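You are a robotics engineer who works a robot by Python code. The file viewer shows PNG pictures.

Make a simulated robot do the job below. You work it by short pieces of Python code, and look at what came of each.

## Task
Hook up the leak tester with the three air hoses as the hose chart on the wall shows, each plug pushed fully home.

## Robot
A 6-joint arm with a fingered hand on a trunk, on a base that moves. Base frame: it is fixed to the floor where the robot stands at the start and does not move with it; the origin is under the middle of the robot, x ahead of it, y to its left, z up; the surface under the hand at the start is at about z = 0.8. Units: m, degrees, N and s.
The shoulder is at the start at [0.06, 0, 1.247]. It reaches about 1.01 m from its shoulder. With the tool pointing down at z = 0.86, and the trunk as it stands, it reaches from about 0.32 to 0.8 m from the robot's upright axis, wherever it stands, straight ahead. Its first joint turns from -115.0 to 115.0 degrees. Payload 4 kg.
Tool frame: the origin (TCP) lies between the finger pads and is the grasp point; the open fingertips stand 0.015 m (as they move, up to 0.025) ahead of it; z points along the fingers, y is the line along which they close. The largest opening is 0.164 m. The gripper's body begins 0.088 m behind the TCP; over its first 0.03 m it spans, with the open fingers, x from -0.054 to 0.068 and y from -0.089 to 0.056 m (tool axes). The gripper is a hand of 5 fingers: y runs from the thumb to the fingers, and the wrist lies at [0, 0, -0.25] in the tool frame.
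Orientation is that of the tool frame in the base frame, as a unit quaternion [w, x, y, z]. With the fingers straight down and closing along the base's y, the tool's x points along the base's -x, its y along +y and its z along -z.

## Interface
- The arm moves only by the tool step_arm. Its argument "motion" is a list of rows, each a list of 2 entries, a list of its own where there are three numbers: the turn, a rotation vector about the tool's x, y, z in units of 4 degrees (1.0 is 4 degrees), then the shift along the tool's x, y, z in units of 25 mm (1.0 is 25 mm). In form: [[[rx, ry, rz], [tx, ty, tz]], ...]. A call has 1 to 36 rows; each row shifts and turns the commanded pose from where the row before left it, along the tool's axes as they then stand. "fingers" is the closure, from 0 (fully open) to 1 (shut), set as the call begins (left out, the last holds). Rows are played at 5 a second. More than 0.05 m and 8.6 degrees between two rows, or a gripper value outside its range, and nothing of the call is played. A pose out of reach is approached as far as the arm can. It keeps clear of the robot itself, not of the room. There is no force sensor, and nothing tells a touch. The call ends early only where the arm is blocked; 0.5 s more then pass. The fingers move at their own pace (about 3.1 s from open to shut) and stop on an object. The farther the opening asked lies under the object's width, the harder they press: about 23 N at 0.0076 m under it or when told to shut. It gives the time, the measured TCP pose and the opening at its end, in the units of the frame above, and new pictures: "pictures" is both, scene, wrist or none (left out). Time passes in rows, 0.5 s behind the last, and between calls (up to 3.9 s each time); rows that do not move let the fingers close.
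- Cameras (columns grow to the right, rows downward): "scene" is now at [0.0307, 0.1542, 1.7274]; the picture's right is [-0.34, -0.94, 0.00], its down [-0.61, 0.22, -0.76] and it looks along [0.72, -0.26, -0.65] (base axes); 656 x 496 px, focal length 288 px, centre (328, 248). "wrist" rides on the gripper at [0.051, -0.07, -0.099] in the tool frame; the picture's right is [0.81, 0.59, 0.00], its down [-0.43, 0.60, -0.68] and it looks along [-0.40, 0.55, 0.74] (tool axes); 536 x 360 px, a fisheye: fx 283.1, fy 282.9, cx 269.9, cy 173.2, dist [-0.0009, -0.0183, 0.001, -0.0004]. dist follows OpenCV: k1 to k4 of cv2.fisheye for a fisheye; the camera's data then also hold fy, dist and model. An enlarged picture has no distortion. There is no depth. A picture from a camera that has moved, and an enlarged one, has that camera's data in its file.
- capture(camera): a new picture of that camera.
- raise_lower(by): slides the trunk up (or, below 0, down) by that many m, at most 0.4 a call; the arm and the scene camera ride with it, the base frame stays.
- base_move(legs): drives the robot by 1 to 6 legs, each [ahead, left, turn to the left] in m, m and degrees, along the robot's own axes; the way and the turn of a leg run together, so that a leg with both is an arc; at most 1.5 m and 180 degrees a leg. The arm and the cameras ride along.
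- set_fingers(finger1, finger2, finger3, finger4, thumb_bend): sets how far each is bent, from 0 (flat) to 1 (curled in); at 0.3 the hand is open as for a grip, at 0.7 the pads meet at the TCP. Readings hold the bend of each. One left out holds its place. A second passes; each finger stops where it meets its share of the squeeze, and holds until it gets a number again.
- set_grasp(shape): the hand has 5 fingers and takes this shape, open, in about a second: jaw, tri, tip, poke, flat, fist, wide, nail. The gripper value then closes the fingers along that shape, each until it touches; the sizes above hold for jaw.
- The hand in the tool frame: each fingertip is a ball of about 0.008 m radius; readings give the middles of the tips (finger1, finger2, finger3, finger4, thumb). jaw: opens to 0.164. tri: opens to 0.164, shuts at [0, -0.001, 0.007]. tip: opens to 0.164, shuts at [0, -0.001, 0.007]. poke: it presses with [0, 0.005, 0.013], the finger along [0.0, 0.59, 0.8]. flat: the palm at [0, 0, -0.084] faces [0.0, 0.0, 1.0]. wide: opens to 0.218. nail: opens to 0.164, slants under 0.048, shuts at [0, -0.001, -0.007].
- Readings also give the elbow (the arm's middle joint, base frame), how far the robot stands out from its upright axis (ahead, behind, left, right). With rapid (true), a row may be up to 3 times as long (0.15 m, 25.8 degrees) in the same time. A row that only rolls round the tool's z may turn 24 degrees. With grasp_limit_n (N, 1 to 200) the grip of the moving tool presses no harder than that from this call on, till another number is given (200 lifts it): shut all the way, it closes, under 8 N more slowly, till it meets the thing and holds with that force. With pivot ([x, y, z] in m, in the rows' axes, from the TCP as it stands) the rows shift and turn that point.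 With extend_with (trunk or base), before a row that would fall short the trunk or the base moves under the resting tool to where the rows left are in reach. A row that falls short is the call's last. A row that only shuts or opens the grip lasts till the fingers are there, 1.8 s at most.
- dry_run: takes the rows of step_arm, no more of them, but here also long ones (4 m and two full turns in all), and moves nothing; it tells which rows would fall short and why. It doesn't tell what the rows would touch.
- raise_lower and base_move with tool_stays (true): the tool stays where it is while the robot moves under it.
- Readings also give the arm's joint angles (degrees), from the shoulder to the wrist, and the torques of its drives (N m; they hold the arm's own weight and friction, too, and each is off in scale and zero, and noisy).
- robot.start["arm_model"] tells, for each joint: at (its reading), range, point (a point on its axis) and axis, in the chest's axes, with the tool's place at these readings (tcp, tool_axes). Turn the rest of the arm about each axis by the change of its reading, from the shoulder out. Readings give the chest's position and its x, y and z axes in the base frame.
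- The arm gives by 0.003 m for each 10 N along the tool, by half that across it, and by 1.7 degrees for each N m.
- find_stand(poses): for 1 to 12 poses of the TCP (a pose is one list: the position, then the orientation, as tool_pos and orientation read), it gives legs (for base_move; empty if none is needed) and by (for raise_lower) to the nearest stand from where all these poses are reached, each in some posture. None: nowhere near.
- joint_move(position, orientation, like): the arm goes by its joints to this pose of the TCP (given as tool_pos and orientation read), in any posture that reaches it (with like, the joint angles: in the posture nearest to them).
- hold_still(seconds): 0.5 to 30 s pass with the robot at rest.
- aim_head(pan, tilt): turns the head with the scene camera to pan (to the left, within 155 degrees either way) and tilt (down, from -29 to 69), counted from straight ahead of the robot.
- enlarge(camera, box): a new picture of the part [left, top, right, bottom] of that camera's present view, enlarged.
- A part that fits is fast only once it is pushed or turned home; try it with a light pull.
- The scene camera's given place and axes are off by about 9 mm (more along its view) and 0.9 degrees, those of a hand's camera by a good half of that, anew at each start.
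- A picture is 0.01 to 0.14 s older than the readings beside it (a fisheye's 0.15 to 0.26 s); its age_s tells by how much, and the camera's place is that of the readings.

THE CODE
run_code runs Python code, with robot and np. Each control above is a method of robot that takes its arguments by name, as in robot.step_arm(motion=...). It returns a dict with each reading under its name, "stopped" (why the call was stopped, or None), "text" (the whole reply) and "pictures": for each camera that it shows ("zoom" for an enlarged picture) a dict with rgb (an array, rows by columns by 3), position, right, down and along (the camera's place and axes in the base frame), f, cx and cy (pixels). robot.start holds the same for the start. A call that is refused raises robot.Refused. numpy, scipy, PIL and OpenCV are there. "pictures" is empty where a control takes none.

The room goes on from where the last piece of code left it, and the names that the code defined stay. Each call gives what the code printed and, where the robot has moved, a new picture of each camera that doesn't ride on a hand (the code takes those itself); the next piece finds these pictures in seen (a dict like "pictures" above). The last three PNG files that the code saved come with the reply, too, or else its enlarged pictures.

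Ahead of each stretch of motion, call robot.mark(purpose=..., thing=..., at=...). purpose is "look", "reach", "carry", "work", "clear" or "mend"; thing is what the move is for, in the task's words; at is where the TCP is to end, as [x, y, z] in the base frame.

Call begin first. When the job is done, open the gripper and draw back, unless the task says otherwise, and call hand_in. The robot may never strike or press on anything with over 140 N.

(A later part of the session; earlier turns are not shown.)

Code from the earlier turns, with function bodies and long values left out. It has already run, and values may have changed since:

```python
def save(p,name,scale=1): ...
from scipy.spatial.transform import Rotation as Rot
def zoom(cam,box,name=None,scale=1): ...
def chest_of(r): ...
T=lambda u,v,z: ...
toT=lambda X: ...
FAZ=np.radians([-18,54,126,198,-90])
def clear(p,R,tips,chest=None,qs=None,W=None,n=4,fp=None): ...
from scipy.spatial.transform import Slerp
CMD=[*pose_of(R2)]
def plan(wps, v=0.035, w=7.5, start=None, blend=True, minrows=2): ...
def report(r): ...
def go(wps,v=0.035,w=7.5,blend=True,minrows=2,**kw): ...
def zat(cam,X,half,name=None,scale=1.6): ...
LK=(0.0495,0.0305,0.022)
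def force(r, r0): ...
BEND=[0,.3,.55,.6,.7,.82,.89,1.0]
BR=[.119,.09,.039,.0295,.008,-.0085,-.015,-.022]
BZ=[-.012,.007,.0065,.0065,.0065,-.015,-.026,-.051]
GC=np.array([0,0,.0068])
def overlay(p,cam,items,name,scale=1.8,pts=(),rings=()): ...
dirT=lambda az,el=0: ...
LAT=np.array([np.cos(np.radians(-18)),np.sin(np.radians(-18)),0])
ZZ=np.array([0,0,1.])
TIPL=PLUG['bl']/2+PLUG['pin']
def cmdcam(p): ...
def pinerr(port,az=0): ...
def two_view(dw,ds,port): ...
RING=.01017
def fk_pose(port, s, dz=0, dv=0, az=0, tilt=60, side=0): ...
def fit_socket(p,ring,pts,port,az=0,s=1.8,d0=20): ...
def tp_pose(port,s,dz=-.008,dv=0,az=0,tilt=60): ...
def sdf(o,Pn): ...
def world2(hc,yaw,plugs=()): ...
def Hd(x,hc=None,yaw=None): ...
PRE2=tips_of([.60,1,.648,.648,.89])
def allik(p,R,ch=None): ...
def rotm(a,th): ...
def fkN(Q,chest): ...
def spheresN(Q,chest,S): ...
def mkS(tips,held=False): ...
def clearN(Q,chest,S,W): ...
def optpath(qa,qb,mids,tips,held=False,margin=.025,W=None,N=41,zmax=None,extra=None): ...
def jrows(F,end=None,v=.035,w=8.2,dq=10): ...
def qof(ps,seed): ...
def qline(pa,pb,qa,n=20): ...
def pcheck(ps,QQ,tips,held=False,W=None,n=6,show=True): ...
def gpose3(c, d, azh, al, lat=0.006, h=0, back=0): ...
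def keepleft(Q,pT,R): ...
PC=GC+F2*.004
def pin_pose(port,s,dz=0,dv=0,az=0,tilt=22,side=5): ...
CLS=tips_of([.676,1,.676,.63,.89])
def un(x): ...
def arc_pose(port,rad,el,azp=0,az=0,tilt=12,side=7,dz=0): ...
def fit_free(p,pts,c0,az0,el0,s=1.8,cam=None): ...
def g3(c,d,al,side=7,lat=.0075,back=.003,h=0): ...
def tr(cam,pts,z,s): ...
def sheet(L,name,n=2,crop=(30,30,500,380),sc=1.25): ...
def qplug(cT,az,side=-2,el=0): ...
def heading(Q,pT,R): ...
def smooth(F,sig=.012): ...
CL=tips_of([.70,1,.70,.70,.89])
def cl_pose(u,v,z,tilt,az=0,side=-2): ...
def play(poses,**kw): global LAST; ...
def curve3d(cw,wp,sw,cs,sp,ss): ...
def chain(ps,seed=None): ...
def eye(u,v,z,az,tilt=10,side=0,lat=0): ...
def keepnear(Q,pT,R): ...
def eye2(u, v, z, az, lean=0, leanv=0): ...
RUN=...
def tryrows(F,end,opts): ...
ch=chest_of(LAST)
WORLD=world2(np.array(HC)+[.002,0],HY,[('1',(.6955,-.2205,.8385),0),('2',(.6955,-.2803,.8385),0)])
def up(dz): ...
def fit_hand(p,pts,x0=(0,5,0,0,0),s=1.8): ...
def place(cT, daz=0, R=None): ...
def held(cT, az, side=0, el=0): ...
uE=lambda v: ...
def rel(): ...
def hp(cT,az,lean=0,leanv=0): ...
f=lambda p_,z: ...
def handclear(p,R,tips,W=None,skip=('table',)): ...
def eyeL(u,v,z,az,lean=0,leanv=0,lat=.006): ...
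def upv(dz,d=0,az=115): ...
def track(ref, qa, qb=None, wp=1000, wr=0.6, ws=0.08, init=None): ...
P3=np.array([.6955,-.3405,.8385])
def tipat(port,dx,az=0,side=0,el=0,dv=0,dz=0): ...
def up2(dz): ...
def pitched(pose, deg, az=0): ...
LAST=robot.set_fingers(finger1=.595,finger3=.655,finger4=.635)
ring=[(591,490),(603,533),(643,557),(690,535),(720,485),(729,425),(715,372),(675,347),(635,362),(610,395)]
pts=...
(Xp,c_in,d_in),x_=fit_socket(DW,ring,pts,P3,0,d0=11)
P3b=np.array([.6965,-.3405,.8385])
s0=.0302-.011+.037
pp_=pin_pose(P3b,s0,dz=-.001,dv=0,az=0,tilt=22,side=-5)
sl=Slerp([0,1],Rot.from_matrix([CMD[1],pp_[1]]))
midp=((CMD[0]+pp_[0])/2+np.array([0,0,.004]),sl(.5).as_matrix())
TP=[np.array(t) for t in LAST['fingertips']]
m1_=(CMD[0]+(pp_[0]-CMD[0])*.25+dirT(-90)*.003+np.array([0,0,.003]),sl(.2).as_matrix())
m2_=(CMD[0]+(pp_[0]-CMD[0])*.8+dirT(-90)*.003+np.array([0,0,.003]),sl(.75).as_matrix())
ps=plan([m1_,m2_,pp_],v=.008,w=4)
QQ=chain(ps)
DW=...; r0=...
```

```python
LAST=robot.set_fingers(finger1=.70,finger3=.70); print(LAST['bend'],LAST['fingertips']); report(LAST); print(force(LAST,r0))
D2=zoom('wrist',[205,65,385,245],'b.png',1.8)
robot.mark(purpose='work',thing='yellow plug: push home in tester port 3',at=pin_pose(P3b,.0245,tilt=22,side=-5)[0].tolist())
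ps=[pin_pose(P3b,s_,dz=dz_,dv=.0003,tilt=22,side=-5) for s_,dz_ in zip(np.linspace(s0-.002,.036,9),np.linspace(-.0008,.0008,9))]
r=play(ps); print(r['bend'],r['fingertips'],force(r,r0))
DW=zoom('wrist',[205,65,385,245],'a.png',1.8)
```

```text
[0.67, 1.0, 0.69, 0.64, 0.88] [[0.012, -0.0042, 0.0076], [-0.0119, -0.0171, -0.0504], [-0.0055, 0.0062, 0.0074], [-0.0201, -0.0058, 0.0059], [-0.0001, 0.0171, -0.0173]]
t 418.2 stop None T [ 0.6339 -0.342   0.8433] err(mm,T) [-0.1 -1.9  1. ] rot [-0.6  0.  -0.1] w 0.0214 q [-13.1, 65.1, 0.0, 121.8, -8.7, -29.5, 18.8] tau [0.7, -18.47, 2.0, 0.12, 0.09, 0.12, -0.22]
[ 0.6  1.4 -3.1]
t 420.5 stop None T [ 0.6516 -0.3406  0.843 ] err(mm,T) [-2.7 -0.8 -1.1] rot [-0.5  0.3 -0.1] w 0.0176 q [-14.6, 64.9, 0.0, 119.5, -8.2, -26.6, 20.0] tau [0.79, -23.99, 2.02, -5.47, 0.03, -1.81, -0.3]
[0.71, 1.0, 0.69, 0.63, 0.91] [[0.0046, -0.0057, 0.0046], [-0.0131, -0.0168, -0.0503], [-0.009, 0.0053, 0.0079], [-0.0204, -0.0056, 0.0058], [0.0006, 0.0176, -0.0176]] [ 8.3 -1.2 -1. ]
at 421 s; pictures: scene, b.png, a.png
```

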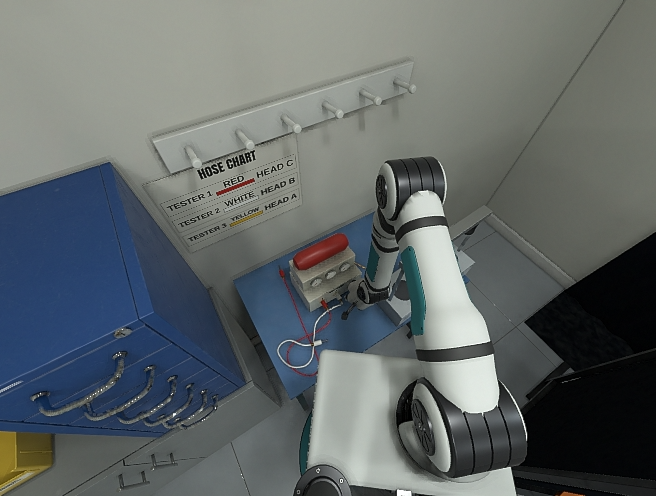

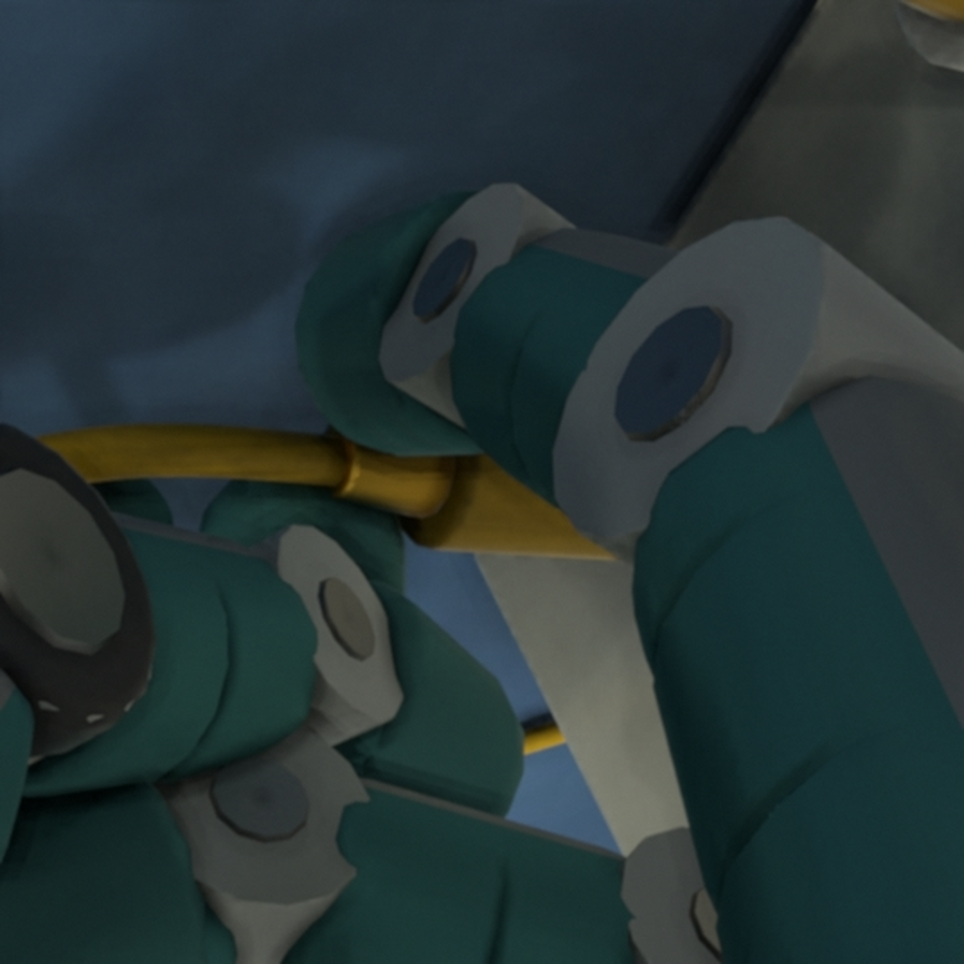

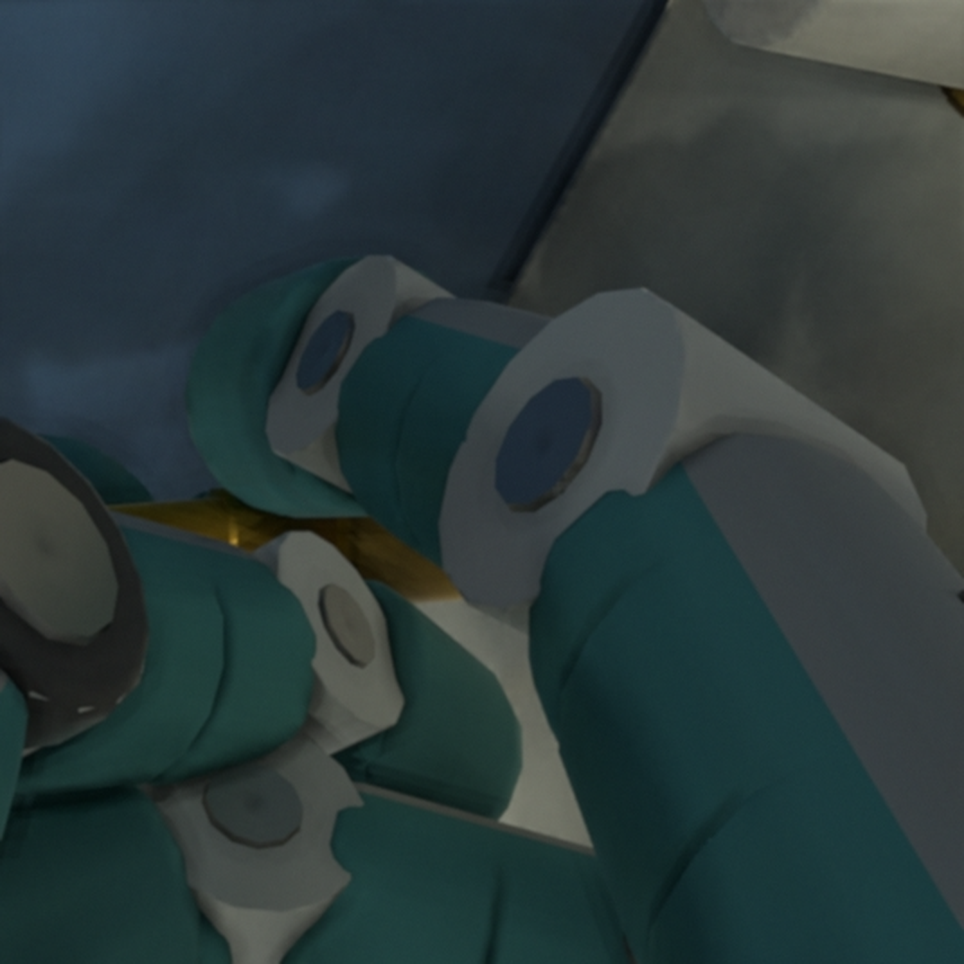

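```python
import inspect
p_end=pin_pose(P3b,.0165,dz=.0015,dv=.001,tilt=22,side=-5)
robot.mark(purpose="work",thing="yellow hose plug into tester port 3",at=p_end[0].tolist())
r=go([pin_pose(P3b,.025,dz=.001,dv=.0006,tilt=22,side=-5)],v=.003)
print(force(r,r0), toT(r['tool_pos'])-toT(CMD[0]))
DW=zoom('wrist',[205,65,385,245],'a.png',1.8)
DS=zat('scene',T(*P3b)-dirT(0)*.015,16,'b.png')
```

```text
t 422.2 stop None T [ 0.6609 -0.3393  0.8426] err(mm,T) [-4.3  0.2 -1.7] rot [-0.4  0.6 -0.3] w 0.0186 q [-15.2, 64.9, 0.0, 118.1, -8.0, -25.0, 20.5] tau [-0.22, -26.21, 2.08, -8.0, -0.08, -2.49, -0.21]
[12.2 -0.7 -1.1] [-0.0043  0.0002 -0.0017]
at 422 s; pictures: scene, a.png, b.png
```

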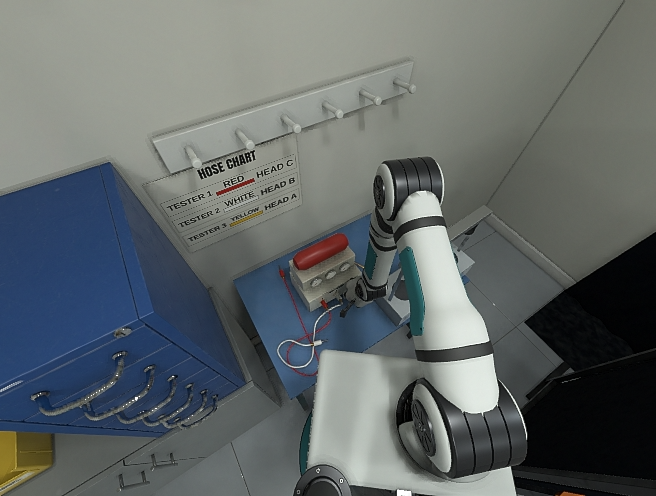

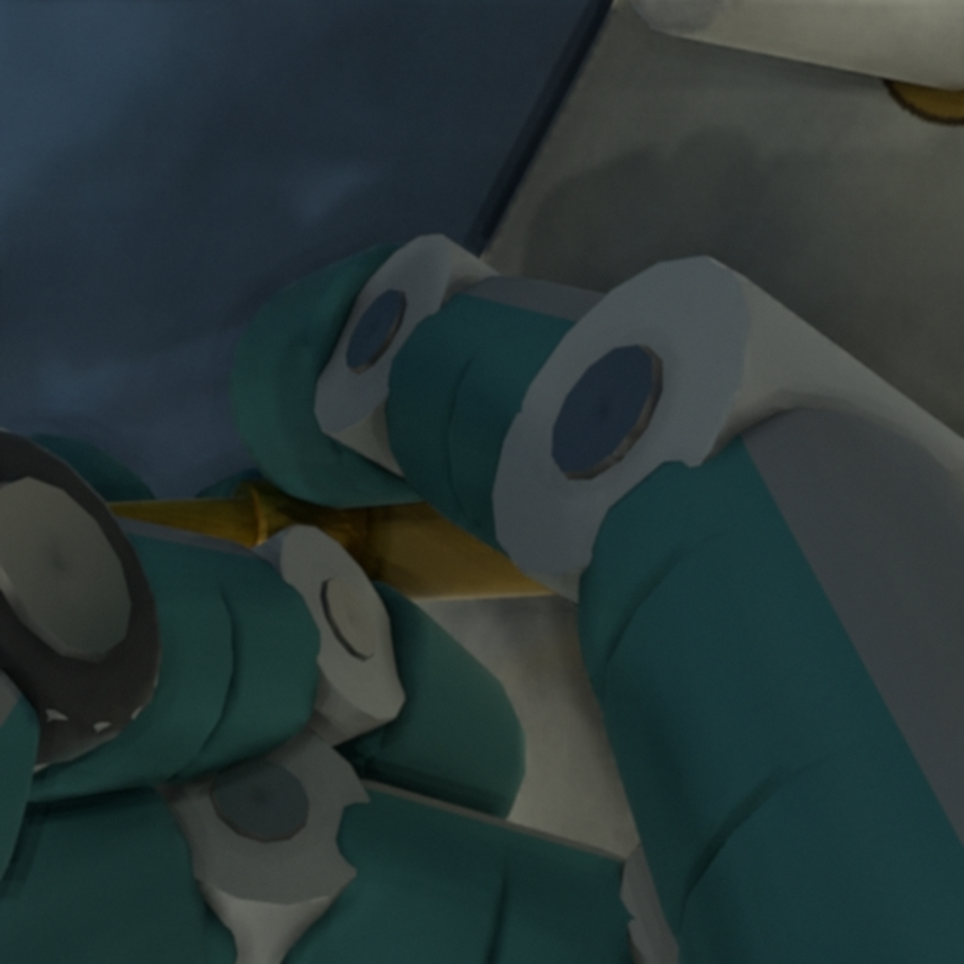

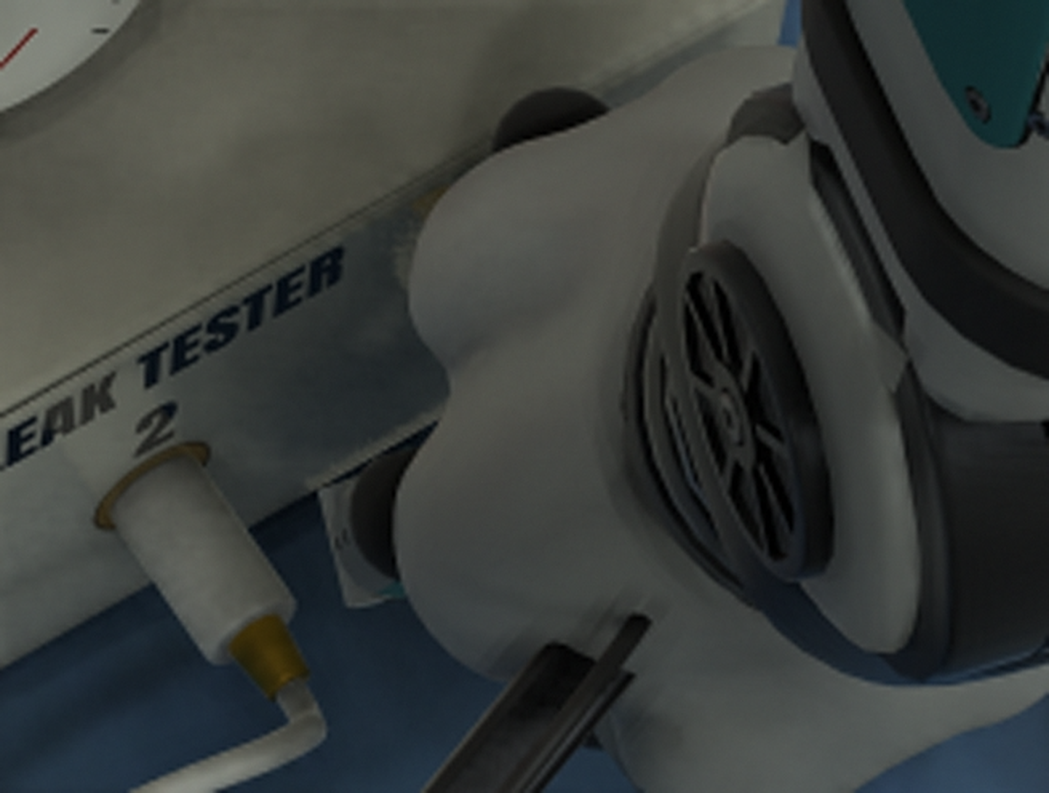

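```python
r=go([p_end],v=.003)
print(force(r,r0), r['bend'])
DW=zoom('wrist',[205,65,385,245],'a.png',1.8)
```

```text
t 423.3 stop None T [ 0.6642 -0.3393  0.8435] err(mm,T) [-9.6 -0.3 -1.3] rot [-0.4  0.8 -0.3] w 0.0188 q [-15.7, 64.9, 0.0, 117.3, -7.7, -24.0, 20.8] tau [-0.5, -30.11, 2.07, -12.64, -0.34, -3.89, -0.23]
[18.8 -1.7 -1. ] [0.71, 1.0, 0.69, 0.63, 0.88]
at 423 s; pictures: scene, a.png
```

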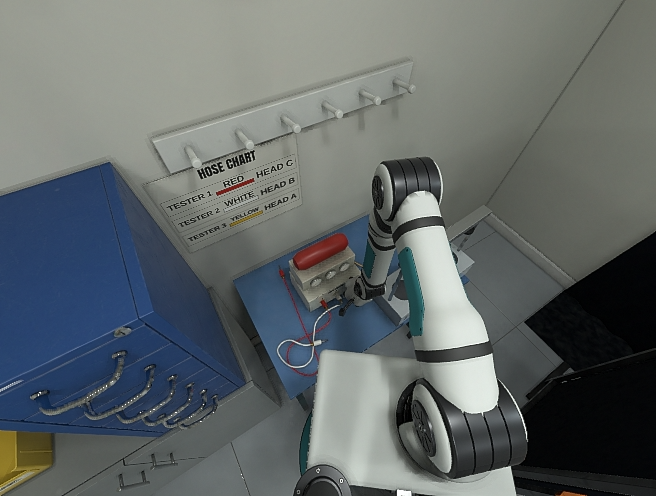

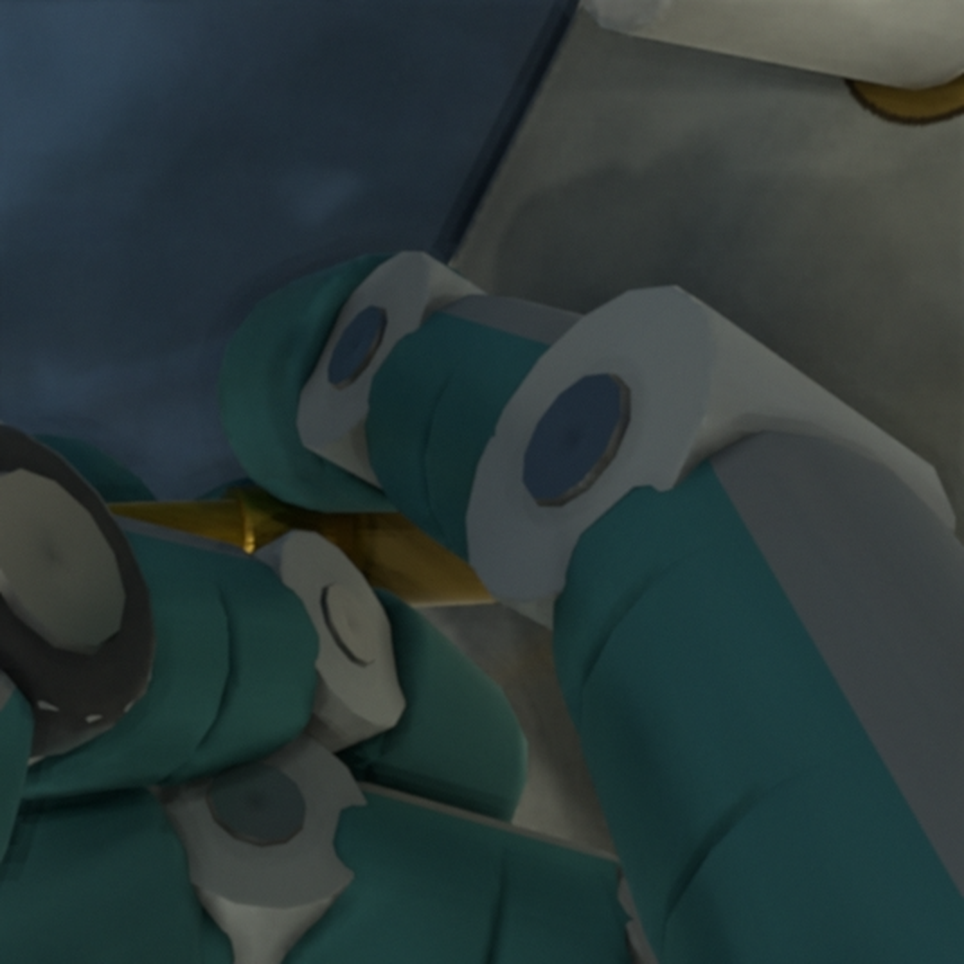

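```python
pp=pin_pose(P3b,.043,dz=0,dv=.0003,tilt=22,side=-5)
robot.mark(purpose="work",thing="light pull on yellow plug in tester port 3",at=pp[0].tolist())
r=go([pp],v=.007)
print(force(r,r0), r['bend'])
DW=zoom('wrist',[205,65,385,245],'a.png',1.8)
```

```text
t 425.0 stop None T [ 0.6481 -0.3407  0.8429] err(mm,T) [ 0.9 -0.9 -0.4] rot [-0.3  0.1 -0.1] w 0.0181 q [-13.9, 65.0, 0.0, 120.0, -9.1, -27.5, 20.3] tau [2.3, -19.66, 2.15, -0.4, 0.24, 0.03, -0.23]
[-0.2 -1.2 -1.2] [0.71, 1.0, 0.68, 0.64, 0.88]
at 425 s; pictures: scene, a.png
```

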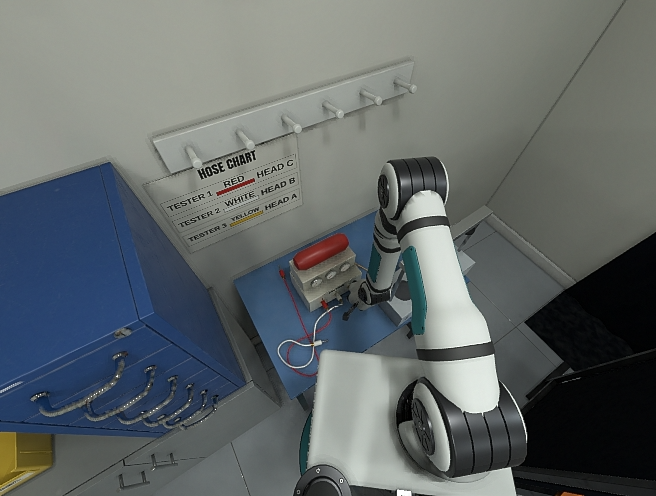

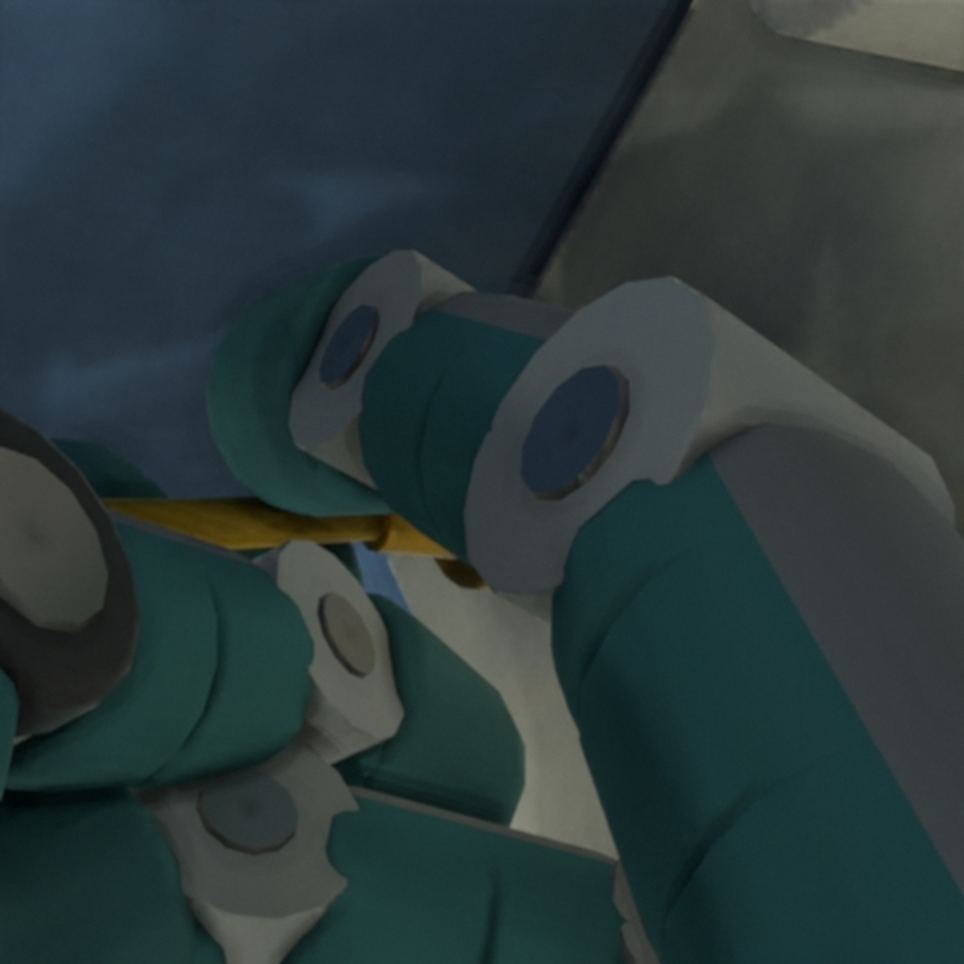

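```python
robot.mark(purpose="clear",thing="yellow plug in tester port 3",at=CMD[0].tolist())
r=robot.set_fingers(finger1=.60,finger3=.655); LAST=r; print(r['bend'])
DW=zoom('wrist',[205,65,385,245])
overlay(DW,cmdcam(DW),[(T(*P3b)+dirT(0)*(.0302-TIPL),dirT(0))],'a.png',rings=[(T(*P3b),dirT(0),RING)])
save(DW,'b.png',1.8)
print(RUN)
```

```text
[0.61, 1.0, 0.65, 0.64, 0.89]
[(array([ 0.6337, -0.1611,  0.8787]), array([[-0.3325,  0.943 ,  0.0115],
       [ 0.9277,  0.3249,  0.1839],
       [ 0.1697,  0.0718, -0.9829]])), (array([ 0.6833, -0.2288,  0.9168]), array([[-0.5698,  0.8173, -0.0863],
       [ 0.8209,  0.571 , -0.0119],
       [ 0.0396, -0.0777, -0.9962]])), (array([ 0.7302, -0.3031,  0.9417]), array([[-0.6357,  0.7595, -0.1379],
       [ 0.7684,  0.6397, -0.019 ],
       [ 0.0738, -0.118 , -0.9903]])), (array([ 0.7841, -0.3966,  0.9668]), array([[-0.739 ,  0.6681, -0.0863],
       [ 0.6714,  0.741 , -0.0119],
       [ 0.056 , -0.0668, -0.9962]])), (array([ 0.8102, -0.4435,  0.9968]), array([[-0.7864,  0.6177,  0.    ],
       [ 0.6177,  0.7864,  0.    ],
       [ 0.    ,  0.    , -1.    ]]))]
at 426 s; pictures: scene, a.png, b.png
```

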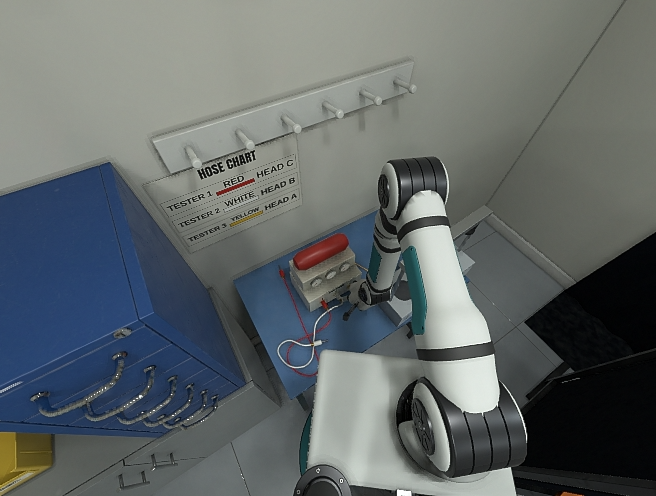

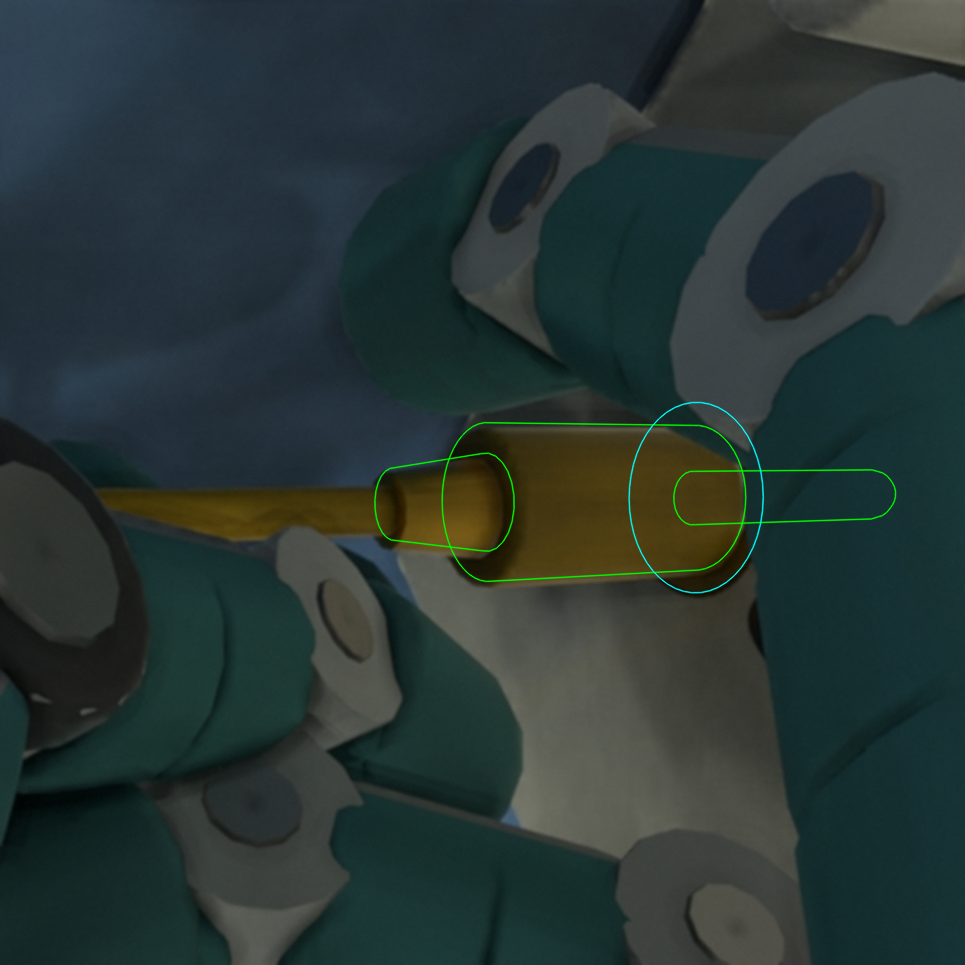

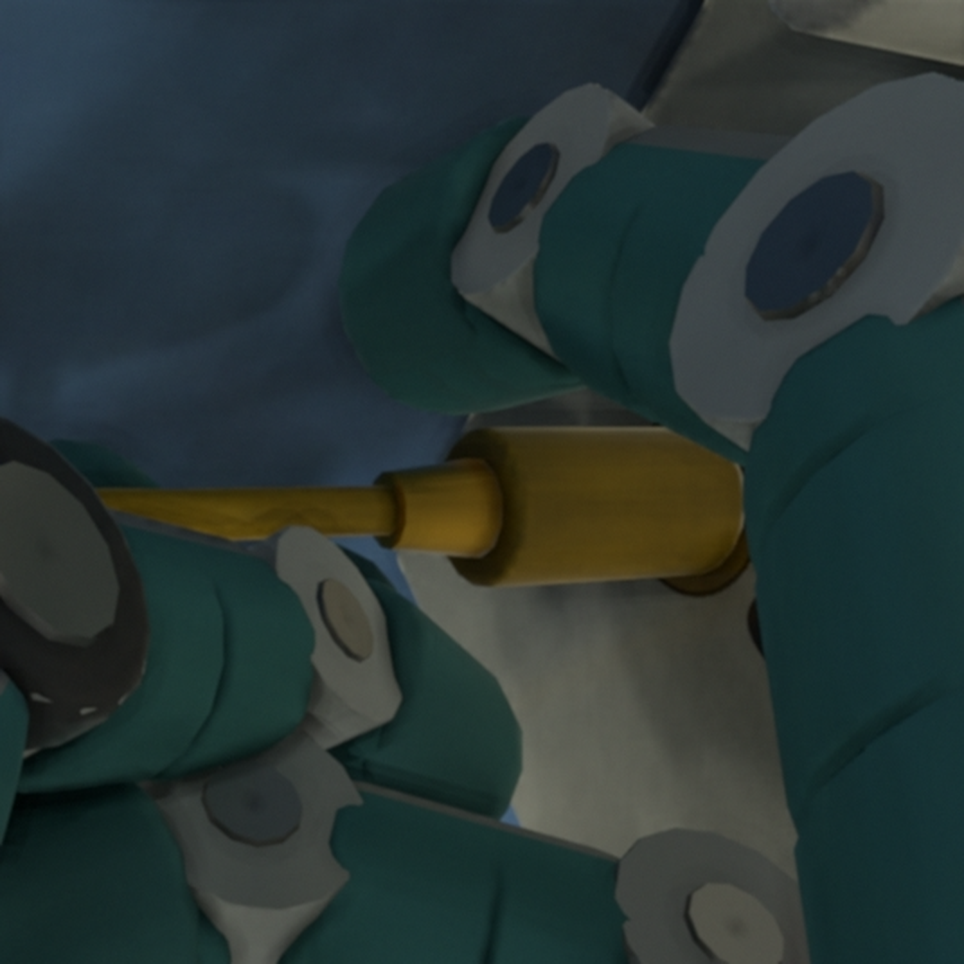

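```python
pw=robot.capture(camera='wrist')['pictures']['wrist']; save(pw,'a.png',2)
DS=zat('scene',T(.68,-.35,.82),70,'b.png')
print(WORLD.keys())
for k,o in WORLD.items(): print(k,o)
print(GC,LAT,ZZ,PC,TIPL)
print([ (toT(p+R@GC)).round(3) for p,R in RUN])
```

```text
dict_keys(['table', 'head', 'bar', 'postL', 'postR', 'padA', 'discA', 'padB', 'discB', 'padC', 'discC', 'tlow', 'tup', 'gauges', 'tank', 'wall', 'hooks', 'cab', 'plug1', 'plug2'])
table ('box', array([ 0.477 , -0.79  ,  0.7695]), array([0.976 , 0.026 , 0.7995]))
head ('rot', ('box', array([ 0.497 , -0.593 ,  0.7995]), array([ 0.643, -0.207,  0.889])), array([ 0.57 , -0.599]), 3.3)
bar ('rot', ('box', array([ 0.553, -0.592,  1.111]), array([ 0.591, -0.21 ,  1.131])), array([ 0.57 , -0.599]), 3.3)
postL ('rot', ('cyl', array([ 0.571, -0.218]), 0.007, 0.88, 1.12), array([ 0.57 , -0.599]), 3.3)
postR ('rot', ('cyl', array([ 0.572, -0.585]), 0.007, 0.88, 1.12), array([ 0.57 , -0.599]), 3.3)
padA ('rot', ('cyl', array([ 0.57  , -0.2826]), 0.031, 1.061, 1.111), array([ 0.57 , -0.599]), 3.3)
discA ('rot', ('cyl', array([ 0.57  , -0.2826]), 0.042, 0.88, 0.892), array([ 0.57 , -0.599]), 3.3)
padB ('rot', ('cyl', array([ 0.57  , -0.4004]), 0.031, 1.061, 1.111), array([ 0.57 , -0.599]), 3.3)
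discB ('rot', ('cyl', array([ 0.57  , -0.4004]), 0.042, 0.88, 0.892), array([ 0.57 , -0.599]), 3.3)
padC ('rot', ('cyl', array([ 0.57  , -0.5188]), 0.031, 1.061, 1.111), array([ 0.57 , -0.599]), 3.3)
discC ('rot', ('cyl', array([ 0.57  , -0.5188]), 0.042, 0.88, 0.892), array([ 0.57 , -0.599]), 3.3)
tlow ('box', array([ 0.699 , -0.396 ,  0.7995]), array([ 0.849, -0.171,  0.888]))
tup ('box', array([ 0.744, -0.391,  0.88 ]), array([ 0.845, -0.175,  0.961]))
gauges ('box', array([ 0.734, -0.364,  0.902]), array([ 0.747, -0.202,  0.945]))
tank ('box', array([ 0.77 , -0.391,  0.95 ]), array([ 0.838, -0.181,  1.03 ]))
wall ('box', array([ 0.988, -2.   ,  0.   ]), array([1.2, 2. , 2.5]))
hooks ('box', array([ 0.89, -0.72,  1.36]), array([1.  , 0.03, 1.48]))
cab ('box', array([0.55, 0.12, 0.  ]), array([1.  , 0.6 , 1.44]))
plug1 ('cap', array([ 0.6955, -0.2205,  0.8385]), array([ 0.6655, -0.2205,  0.8385]), 0.008)
plug2 ('cap', array([ 0.6955, -0.2803,  0.8385]), array([ 0.6655, -0.2803,  0.8385]), 0.008)
[0.     0.     0.0068] [ 0.9511 -0.309   0.    ] [0. 0. 1.] [0.0024 0.0032 0.0068] 0.04357485168389571
[array([ 0.606, -0.245,  0.872]), array([ 0.645, -0.32 ,  0.91 ]), array([ 0.681, -0.4  ,  0.935]), array([ 0.722, -0.5  ,  0.96 ]), array([ 0.742, -0.55 ,  0.99 ])]
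at 426 s; pictures: a.png, b.png
```

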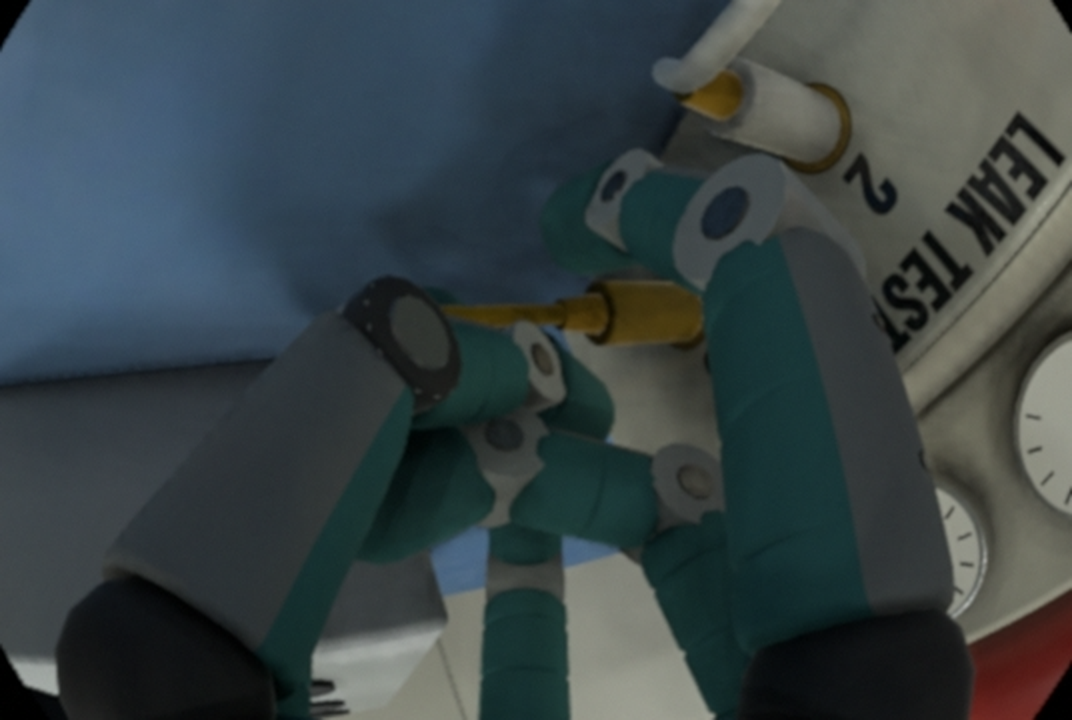

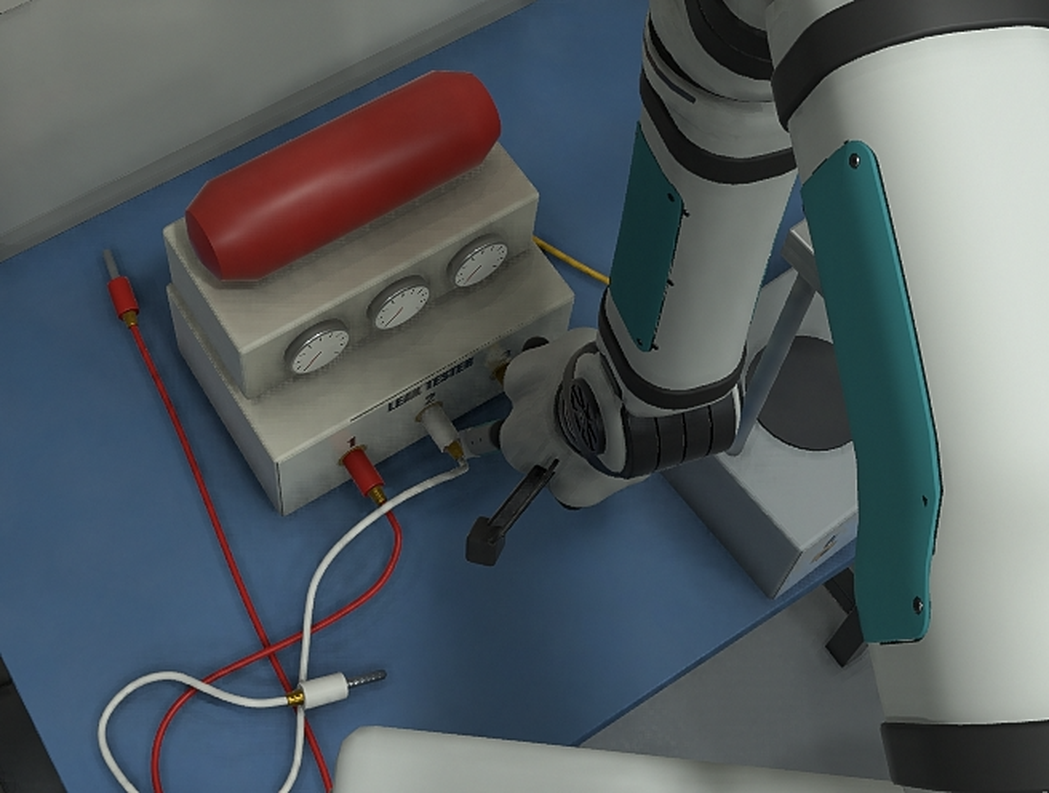

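```python
import os, types, linecache
G=dict(globals())
print([k for k,v in G.items() if isinstance(v,types.FunctionType)])
hits=[]
for fn,(a,b,lines,d) in [(k,v) for k,v in linecache.cache.items() if len(v)==4]:
    if 'site-packages' in fn or '/lib/' in fn: continue
    s=''.join(lines)
    if 'nail' in s: hits.append(fn)
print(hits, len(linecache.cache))
print(os.listdir('.')[:50])
```

```text
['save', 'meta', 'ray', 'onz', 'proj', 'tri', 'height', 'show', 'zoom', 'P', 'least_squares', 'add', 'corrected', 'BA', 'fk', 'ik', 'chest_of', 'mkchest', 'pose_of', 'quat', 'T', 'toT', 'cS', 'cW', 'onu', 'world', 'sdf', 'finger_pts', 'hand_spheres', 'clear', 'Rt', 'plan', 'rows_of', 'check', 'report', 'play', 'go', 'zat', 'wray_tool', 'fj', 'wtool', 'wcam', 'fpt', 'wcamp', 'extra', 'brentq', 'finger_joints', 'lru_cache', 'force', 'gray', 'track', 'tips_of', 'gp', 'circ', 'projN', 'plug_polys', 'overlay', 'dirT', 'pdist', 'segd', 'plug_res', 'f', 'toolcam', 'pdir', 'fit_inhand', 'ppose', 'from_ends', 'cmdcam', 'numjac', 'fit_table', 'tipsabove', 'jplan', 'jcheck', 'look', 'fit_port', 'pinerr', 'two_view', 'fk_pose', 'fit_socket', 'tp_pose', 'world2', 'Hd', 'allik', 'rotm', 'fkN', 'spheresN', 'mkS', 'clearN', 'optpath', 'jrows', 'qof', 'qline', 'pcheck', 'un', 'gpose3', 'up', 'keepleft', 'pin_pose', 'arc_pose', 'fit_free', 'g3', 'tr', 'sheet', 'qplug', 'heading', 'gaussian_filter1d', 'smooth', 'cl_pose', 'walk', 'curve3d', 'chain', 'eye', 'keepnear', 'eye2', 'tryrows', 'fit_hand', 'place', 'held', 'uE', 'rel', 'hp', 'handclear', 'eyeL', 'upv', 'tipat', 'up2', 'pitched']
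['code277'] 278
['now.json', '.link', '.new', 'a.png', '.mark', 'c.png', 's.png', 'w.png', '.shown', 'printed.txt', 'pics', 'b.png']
at 426 s; pictures: none, as the robot has not moved
```

```python
codes={k:''.join(v[2]) for k,v in linecache.cache.items() if len(v)==4 and k.startswith('code')}
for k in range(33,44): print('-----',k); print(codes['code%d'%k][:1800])
print(FAZ,np.degrees(FAZ),LK,BEND,BR,BZ)
```

```text
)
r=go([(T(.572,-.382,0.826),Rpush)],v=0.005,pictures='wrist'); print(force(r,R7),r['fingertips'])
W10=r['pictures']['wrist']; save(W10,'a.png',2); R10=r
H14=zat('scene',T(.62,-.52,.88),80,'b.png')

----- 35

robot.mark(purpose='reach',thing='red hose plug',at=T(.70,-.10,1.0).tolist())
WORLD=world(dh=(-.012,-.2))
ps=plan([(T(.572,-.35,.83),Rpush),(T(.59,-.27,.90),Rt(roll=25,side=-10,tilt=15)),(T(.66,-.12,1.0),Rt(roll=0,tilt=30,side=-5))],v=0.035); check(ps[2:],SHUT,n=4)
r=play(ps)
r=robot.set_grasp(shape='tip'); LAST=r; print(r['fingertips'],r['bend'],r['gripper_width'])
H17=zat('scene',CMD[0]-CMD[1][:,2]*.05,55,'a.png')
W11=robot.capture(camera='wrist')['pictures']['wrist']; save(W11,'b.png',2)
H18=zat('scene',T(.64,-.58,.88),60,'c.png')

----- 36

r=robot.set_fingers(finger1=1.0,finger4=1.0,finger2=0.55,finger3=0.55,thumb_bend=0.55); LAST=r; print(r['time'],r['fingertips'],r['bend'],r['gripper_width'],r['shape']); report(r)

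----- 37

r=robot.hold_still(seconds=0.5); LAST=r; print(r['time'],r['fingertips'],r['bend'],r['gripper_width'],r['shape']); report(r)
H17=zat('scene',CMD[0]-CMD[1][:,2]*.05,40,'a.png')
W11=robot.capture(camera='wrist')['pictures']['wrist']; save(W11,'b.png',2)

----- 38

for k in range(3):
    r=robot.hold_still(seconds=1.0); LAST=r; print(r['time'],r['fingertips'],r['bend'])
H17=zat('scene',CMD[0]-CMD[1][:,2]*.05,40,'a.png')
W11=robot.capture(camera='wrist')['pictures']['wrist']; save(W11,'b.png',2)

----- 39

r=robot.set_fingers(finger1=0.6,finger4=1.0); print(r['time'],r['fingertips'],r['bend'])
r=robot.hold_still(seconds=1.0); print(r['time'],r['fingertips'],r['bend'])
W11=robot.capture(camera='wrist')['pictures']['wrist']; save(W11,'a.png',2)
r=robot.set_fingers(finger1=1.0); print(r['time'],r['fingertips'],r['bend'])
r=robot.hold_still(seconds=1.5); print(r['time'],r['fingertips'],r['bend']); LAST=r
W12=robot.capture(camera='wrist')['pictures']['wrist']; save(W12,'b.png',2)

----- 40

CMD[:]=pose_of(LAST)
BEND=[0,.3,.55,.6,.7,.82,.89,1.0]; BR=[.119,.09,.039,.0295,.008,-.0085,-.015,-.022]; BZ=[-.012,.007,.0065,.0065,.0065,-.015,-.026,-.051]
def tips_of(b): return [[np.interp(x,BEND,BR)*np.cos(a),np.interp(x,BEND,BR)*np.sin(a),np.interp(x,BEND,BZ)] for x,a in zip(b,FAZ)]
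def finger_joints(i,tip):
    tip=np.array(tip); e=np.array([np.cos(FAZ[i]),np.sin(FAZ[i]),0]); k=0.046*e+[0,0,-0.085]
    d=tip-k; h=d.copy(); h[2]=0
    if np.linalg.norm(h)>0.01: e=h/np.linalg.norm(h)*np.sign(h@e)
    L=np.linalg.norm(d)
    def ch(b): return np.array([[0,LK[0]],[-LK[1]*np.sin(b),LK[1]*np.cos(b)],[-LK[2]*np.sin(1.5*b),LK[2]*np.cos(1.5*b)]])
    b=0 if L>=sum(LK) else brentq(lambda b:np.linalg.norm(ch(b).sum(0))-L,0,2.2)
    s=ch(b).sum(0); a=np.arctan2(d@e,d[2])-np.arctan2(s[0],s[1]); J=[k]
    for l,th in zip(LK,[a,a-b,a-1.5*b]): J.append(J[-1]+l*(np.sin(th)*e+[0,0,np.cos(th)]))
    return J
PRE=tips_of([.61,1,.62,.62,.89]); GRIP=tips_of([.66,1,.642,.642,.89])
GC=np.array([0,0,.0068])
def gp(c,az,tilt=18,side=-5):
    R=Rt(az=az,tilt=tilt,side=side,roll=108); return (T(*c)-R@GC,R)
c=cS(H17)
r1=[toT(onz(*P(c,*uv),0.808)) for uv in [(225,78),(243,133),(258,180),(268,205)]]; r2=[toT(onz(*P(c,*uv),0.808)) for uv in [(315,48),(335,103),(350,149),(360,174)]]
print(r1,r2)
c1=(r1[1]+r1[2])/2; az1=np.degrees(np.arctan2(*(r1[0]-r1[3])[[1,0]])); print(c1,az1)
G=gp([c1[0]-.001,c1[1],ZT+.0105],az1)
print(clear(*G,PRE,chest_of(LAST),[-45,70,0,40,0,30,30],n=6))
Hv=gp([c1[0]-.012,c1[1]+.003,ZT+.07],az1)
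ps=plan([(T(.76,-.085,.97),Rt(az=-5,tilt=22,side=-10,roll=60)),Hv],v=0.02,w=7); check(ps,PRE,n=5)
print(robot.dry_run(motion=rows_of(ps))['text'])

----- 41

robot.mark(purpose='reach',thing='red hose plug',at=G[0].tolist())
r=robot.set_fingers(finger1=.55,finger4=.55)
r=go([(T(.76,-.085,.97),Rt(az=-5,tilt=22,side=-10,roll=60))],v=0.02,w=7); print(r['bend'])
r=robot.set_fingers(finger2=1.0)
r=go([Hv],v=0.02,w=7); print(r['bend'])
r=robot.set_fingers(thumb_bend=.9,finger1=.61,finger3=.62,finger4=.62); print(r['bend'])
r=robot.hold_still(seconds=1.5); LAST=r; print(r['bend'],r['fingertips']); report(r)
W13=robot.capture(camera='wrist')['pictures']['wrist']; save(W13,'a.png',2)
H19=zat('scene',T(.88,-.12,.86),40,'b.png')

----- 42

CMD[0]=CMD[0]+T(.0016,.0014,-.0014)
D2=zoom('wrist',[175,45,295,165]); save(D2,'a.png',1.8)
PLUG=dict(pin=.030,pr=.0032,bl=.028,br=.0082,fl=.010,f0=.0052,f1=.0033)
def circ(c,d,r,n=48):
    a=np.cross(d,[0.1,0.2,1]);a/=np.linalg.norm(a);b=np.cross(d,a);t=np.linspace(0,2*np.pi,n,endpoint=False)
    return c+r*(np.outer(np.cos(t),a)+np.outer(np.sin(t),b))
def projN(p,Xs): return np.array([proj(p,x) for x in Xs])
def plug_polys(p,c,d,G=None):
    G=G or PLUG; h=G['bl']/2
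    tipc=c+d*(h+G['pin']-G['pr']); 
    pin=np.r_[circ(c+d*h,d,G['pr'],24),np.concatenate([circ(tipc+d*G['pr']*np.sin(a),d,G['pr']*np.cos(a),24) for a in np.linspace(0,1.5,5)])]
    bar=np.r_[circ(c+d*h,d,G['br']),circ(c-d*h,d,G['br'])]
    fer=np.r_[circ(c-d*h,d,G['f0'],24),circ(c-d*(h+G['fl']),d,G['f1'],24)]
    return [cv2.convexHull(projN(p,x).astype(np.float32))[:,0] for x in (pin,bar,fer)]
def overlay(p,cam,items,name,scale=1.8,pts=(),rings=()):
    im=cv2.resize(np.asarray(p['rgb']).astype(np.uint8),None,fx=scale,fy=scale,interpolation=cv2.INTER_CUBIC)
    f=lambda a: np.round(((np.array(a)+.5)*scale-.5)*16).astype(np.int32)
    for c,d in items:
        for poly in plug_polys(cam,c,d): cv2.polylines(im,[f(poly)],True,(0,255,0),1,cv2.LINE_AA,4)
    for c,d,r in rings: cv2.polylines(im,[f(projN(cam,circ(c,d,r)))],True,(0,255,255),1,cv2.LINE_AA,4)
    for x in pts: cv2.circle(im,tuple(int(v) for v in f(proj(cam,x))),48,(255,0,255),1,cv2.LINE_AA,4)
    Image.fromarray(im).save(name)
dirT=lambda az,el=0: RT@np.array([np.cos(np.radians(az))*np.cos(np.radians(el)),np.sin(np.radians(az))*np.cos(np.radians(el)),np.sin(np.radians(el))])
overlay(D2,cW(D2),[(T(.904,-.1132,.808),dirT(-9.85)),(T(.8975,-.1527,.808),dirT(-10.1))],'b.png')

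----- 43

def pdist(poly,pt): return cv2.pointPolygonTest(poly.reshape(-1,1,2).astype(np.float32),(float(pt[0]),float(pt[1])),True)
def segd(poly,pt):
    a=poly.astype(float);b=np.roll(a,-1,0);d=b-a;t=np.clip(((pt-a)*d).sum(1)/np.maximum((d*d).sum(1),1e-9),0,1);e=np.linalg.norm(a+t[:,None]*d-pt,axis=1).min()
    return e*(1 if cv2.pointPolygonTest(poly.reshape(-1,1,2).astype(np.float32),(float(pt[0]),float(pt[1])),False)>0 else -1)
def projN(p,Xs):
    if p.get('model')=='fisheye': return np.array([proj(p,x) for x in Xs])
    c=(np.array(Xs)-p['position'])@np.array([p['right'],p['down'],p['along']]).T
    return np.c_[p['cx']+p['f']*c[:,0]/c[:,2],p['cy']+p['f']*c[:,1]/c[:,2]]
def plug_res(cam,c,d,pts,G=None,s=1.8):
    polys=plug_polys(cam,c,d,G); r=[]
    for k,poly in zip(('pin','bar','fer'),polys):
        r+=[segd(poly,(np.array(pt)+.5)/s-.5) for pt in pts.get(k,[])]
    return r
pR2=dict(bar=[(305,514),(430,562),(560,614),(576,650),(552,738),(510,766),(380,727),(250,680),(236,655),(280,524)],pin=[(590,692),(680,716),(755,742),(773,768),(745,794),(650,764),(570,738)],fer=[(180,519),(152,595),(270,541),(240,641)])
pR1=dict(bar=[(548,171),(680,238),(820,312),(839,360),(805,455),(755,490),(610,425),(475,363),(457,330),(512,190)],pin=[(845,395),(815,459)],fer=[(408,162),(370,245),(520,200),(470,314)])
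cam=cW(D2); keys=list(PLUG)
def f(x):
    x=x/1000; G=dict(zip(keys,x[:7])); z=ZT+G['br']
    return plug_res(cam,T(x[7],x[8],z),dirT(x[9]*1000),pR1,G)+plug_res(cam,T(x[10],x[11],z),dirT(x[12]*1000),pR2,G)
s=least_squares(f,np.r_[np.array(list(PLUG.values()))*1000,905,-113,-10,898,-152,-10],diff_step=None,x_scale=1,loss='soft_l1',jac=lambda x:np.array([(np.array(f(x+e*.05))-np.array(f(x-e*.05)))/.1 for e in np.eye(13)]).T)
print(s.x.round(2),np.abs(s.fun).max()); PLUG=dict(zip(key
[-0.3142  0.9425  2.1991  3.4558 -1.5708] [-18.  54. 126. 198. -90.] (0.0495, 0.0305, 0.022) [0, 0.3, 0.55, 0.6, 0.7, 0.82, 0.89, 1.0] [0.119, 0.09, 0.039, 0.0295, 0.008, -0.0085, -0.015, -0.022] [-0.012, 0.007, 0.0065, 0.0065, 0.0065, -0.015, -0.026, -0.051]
at 426 s; pictures: none, as the robot has not moved
```

```python
codes={k:''.join(v[2]) for k,v in linecache.cache.items() if len(v)==4 and k.startswith('code')}
ch=chest_of(LAST)
WORLD['plug3']=('cap',np.array([.6955,-.3405,.8385]),np.array([.6655,-.3405,.8385]),.008)
AN=np.array([.659,-.3405,.8385])
E0=eye2(.640,-.3405,.8245,-5,-14,4)
qa=qof(tuple(CMD),np.array(LAST['joint angles']))
for e in [E0,eye2(.62,-.342,.85,5,-8,8),eye2(.635,-.352,.89,25,0,8),eye2(.66,-.375,.92,42,6,4),eye2(.683,-.41,.935,52,8),eye2(.715,-.47,.945,58,5),eye2(.73,-.50,.96,58,5)]:
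    print(np.linalg.norm(toT(e[0]+e[1]@GC)-AN).round(3),allik(*e),clear(*e,CL,ch,qa,n=5)[2])
```

```text
0.024 [array([-15.,  65.,   0., 117.,  -6., -16.,   6.])] [('f3/plug3', 7), ('f5/plug3', 13), ('f1/plug3', 13), ('f4/table', 16), ('f1/table', 17)]
0.041 [array([-18.,  60.,   0., 120.,  24., -12., -31.]), array([ -18.,   60.,    0.,  120., -156.,   12.,  149.])] [('f4/head', 26), ('f3/plug3', 27), ('f3/head', 31), ('f1/plug3', 32), ('f4/plug3', 35)]
0.058 [array([-19.,  55.,   0., 116., -49.,  10.,  23.]), array([ -19.,   55.,    0.,  116.,  131.,  -10., -157.])] [('f4/head', 28), ('f3/head', 39), ('f3/tlow', 40), ('f3/plug3', 43), ('f1/plug3', 45)]
0.089 [array([-16.,  54.,   0., 107., -15.,  24., -32.])] [('f3/gauges', 30), ('f3/tup', 31), ('f3/tlow', 36), ('f4/head', 39), ('f4/tlow', 42)]
0.121 [array([-12.,  55.,   0.,  98.,  -6.,  34., -54.])] [('cam/postL', 17), ('f3/tup', 20), ('palm/tank', 22), ('f3/tank', 26), ('cam/padA', 34)]
0.177 [array([ -7.,  58.,   0.,  89.,  -4.,  37., -67.])] [('cam/padA', 15), ('f2/tank', 41), ('palm/tank', 42), ('cam/bar', 43), ('f2/tup', 54)]
0.213 [array([ -6.,  59.,   0.,  83.,  -4.,  42., -69.])] [('cam/padA', 34), ('cam/bar', 45), ('f2/tank', 61), ('palm/tank', 66), ('cam/padB', 67)]
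at 426 s; pictures: none, as the robot has not moved
```

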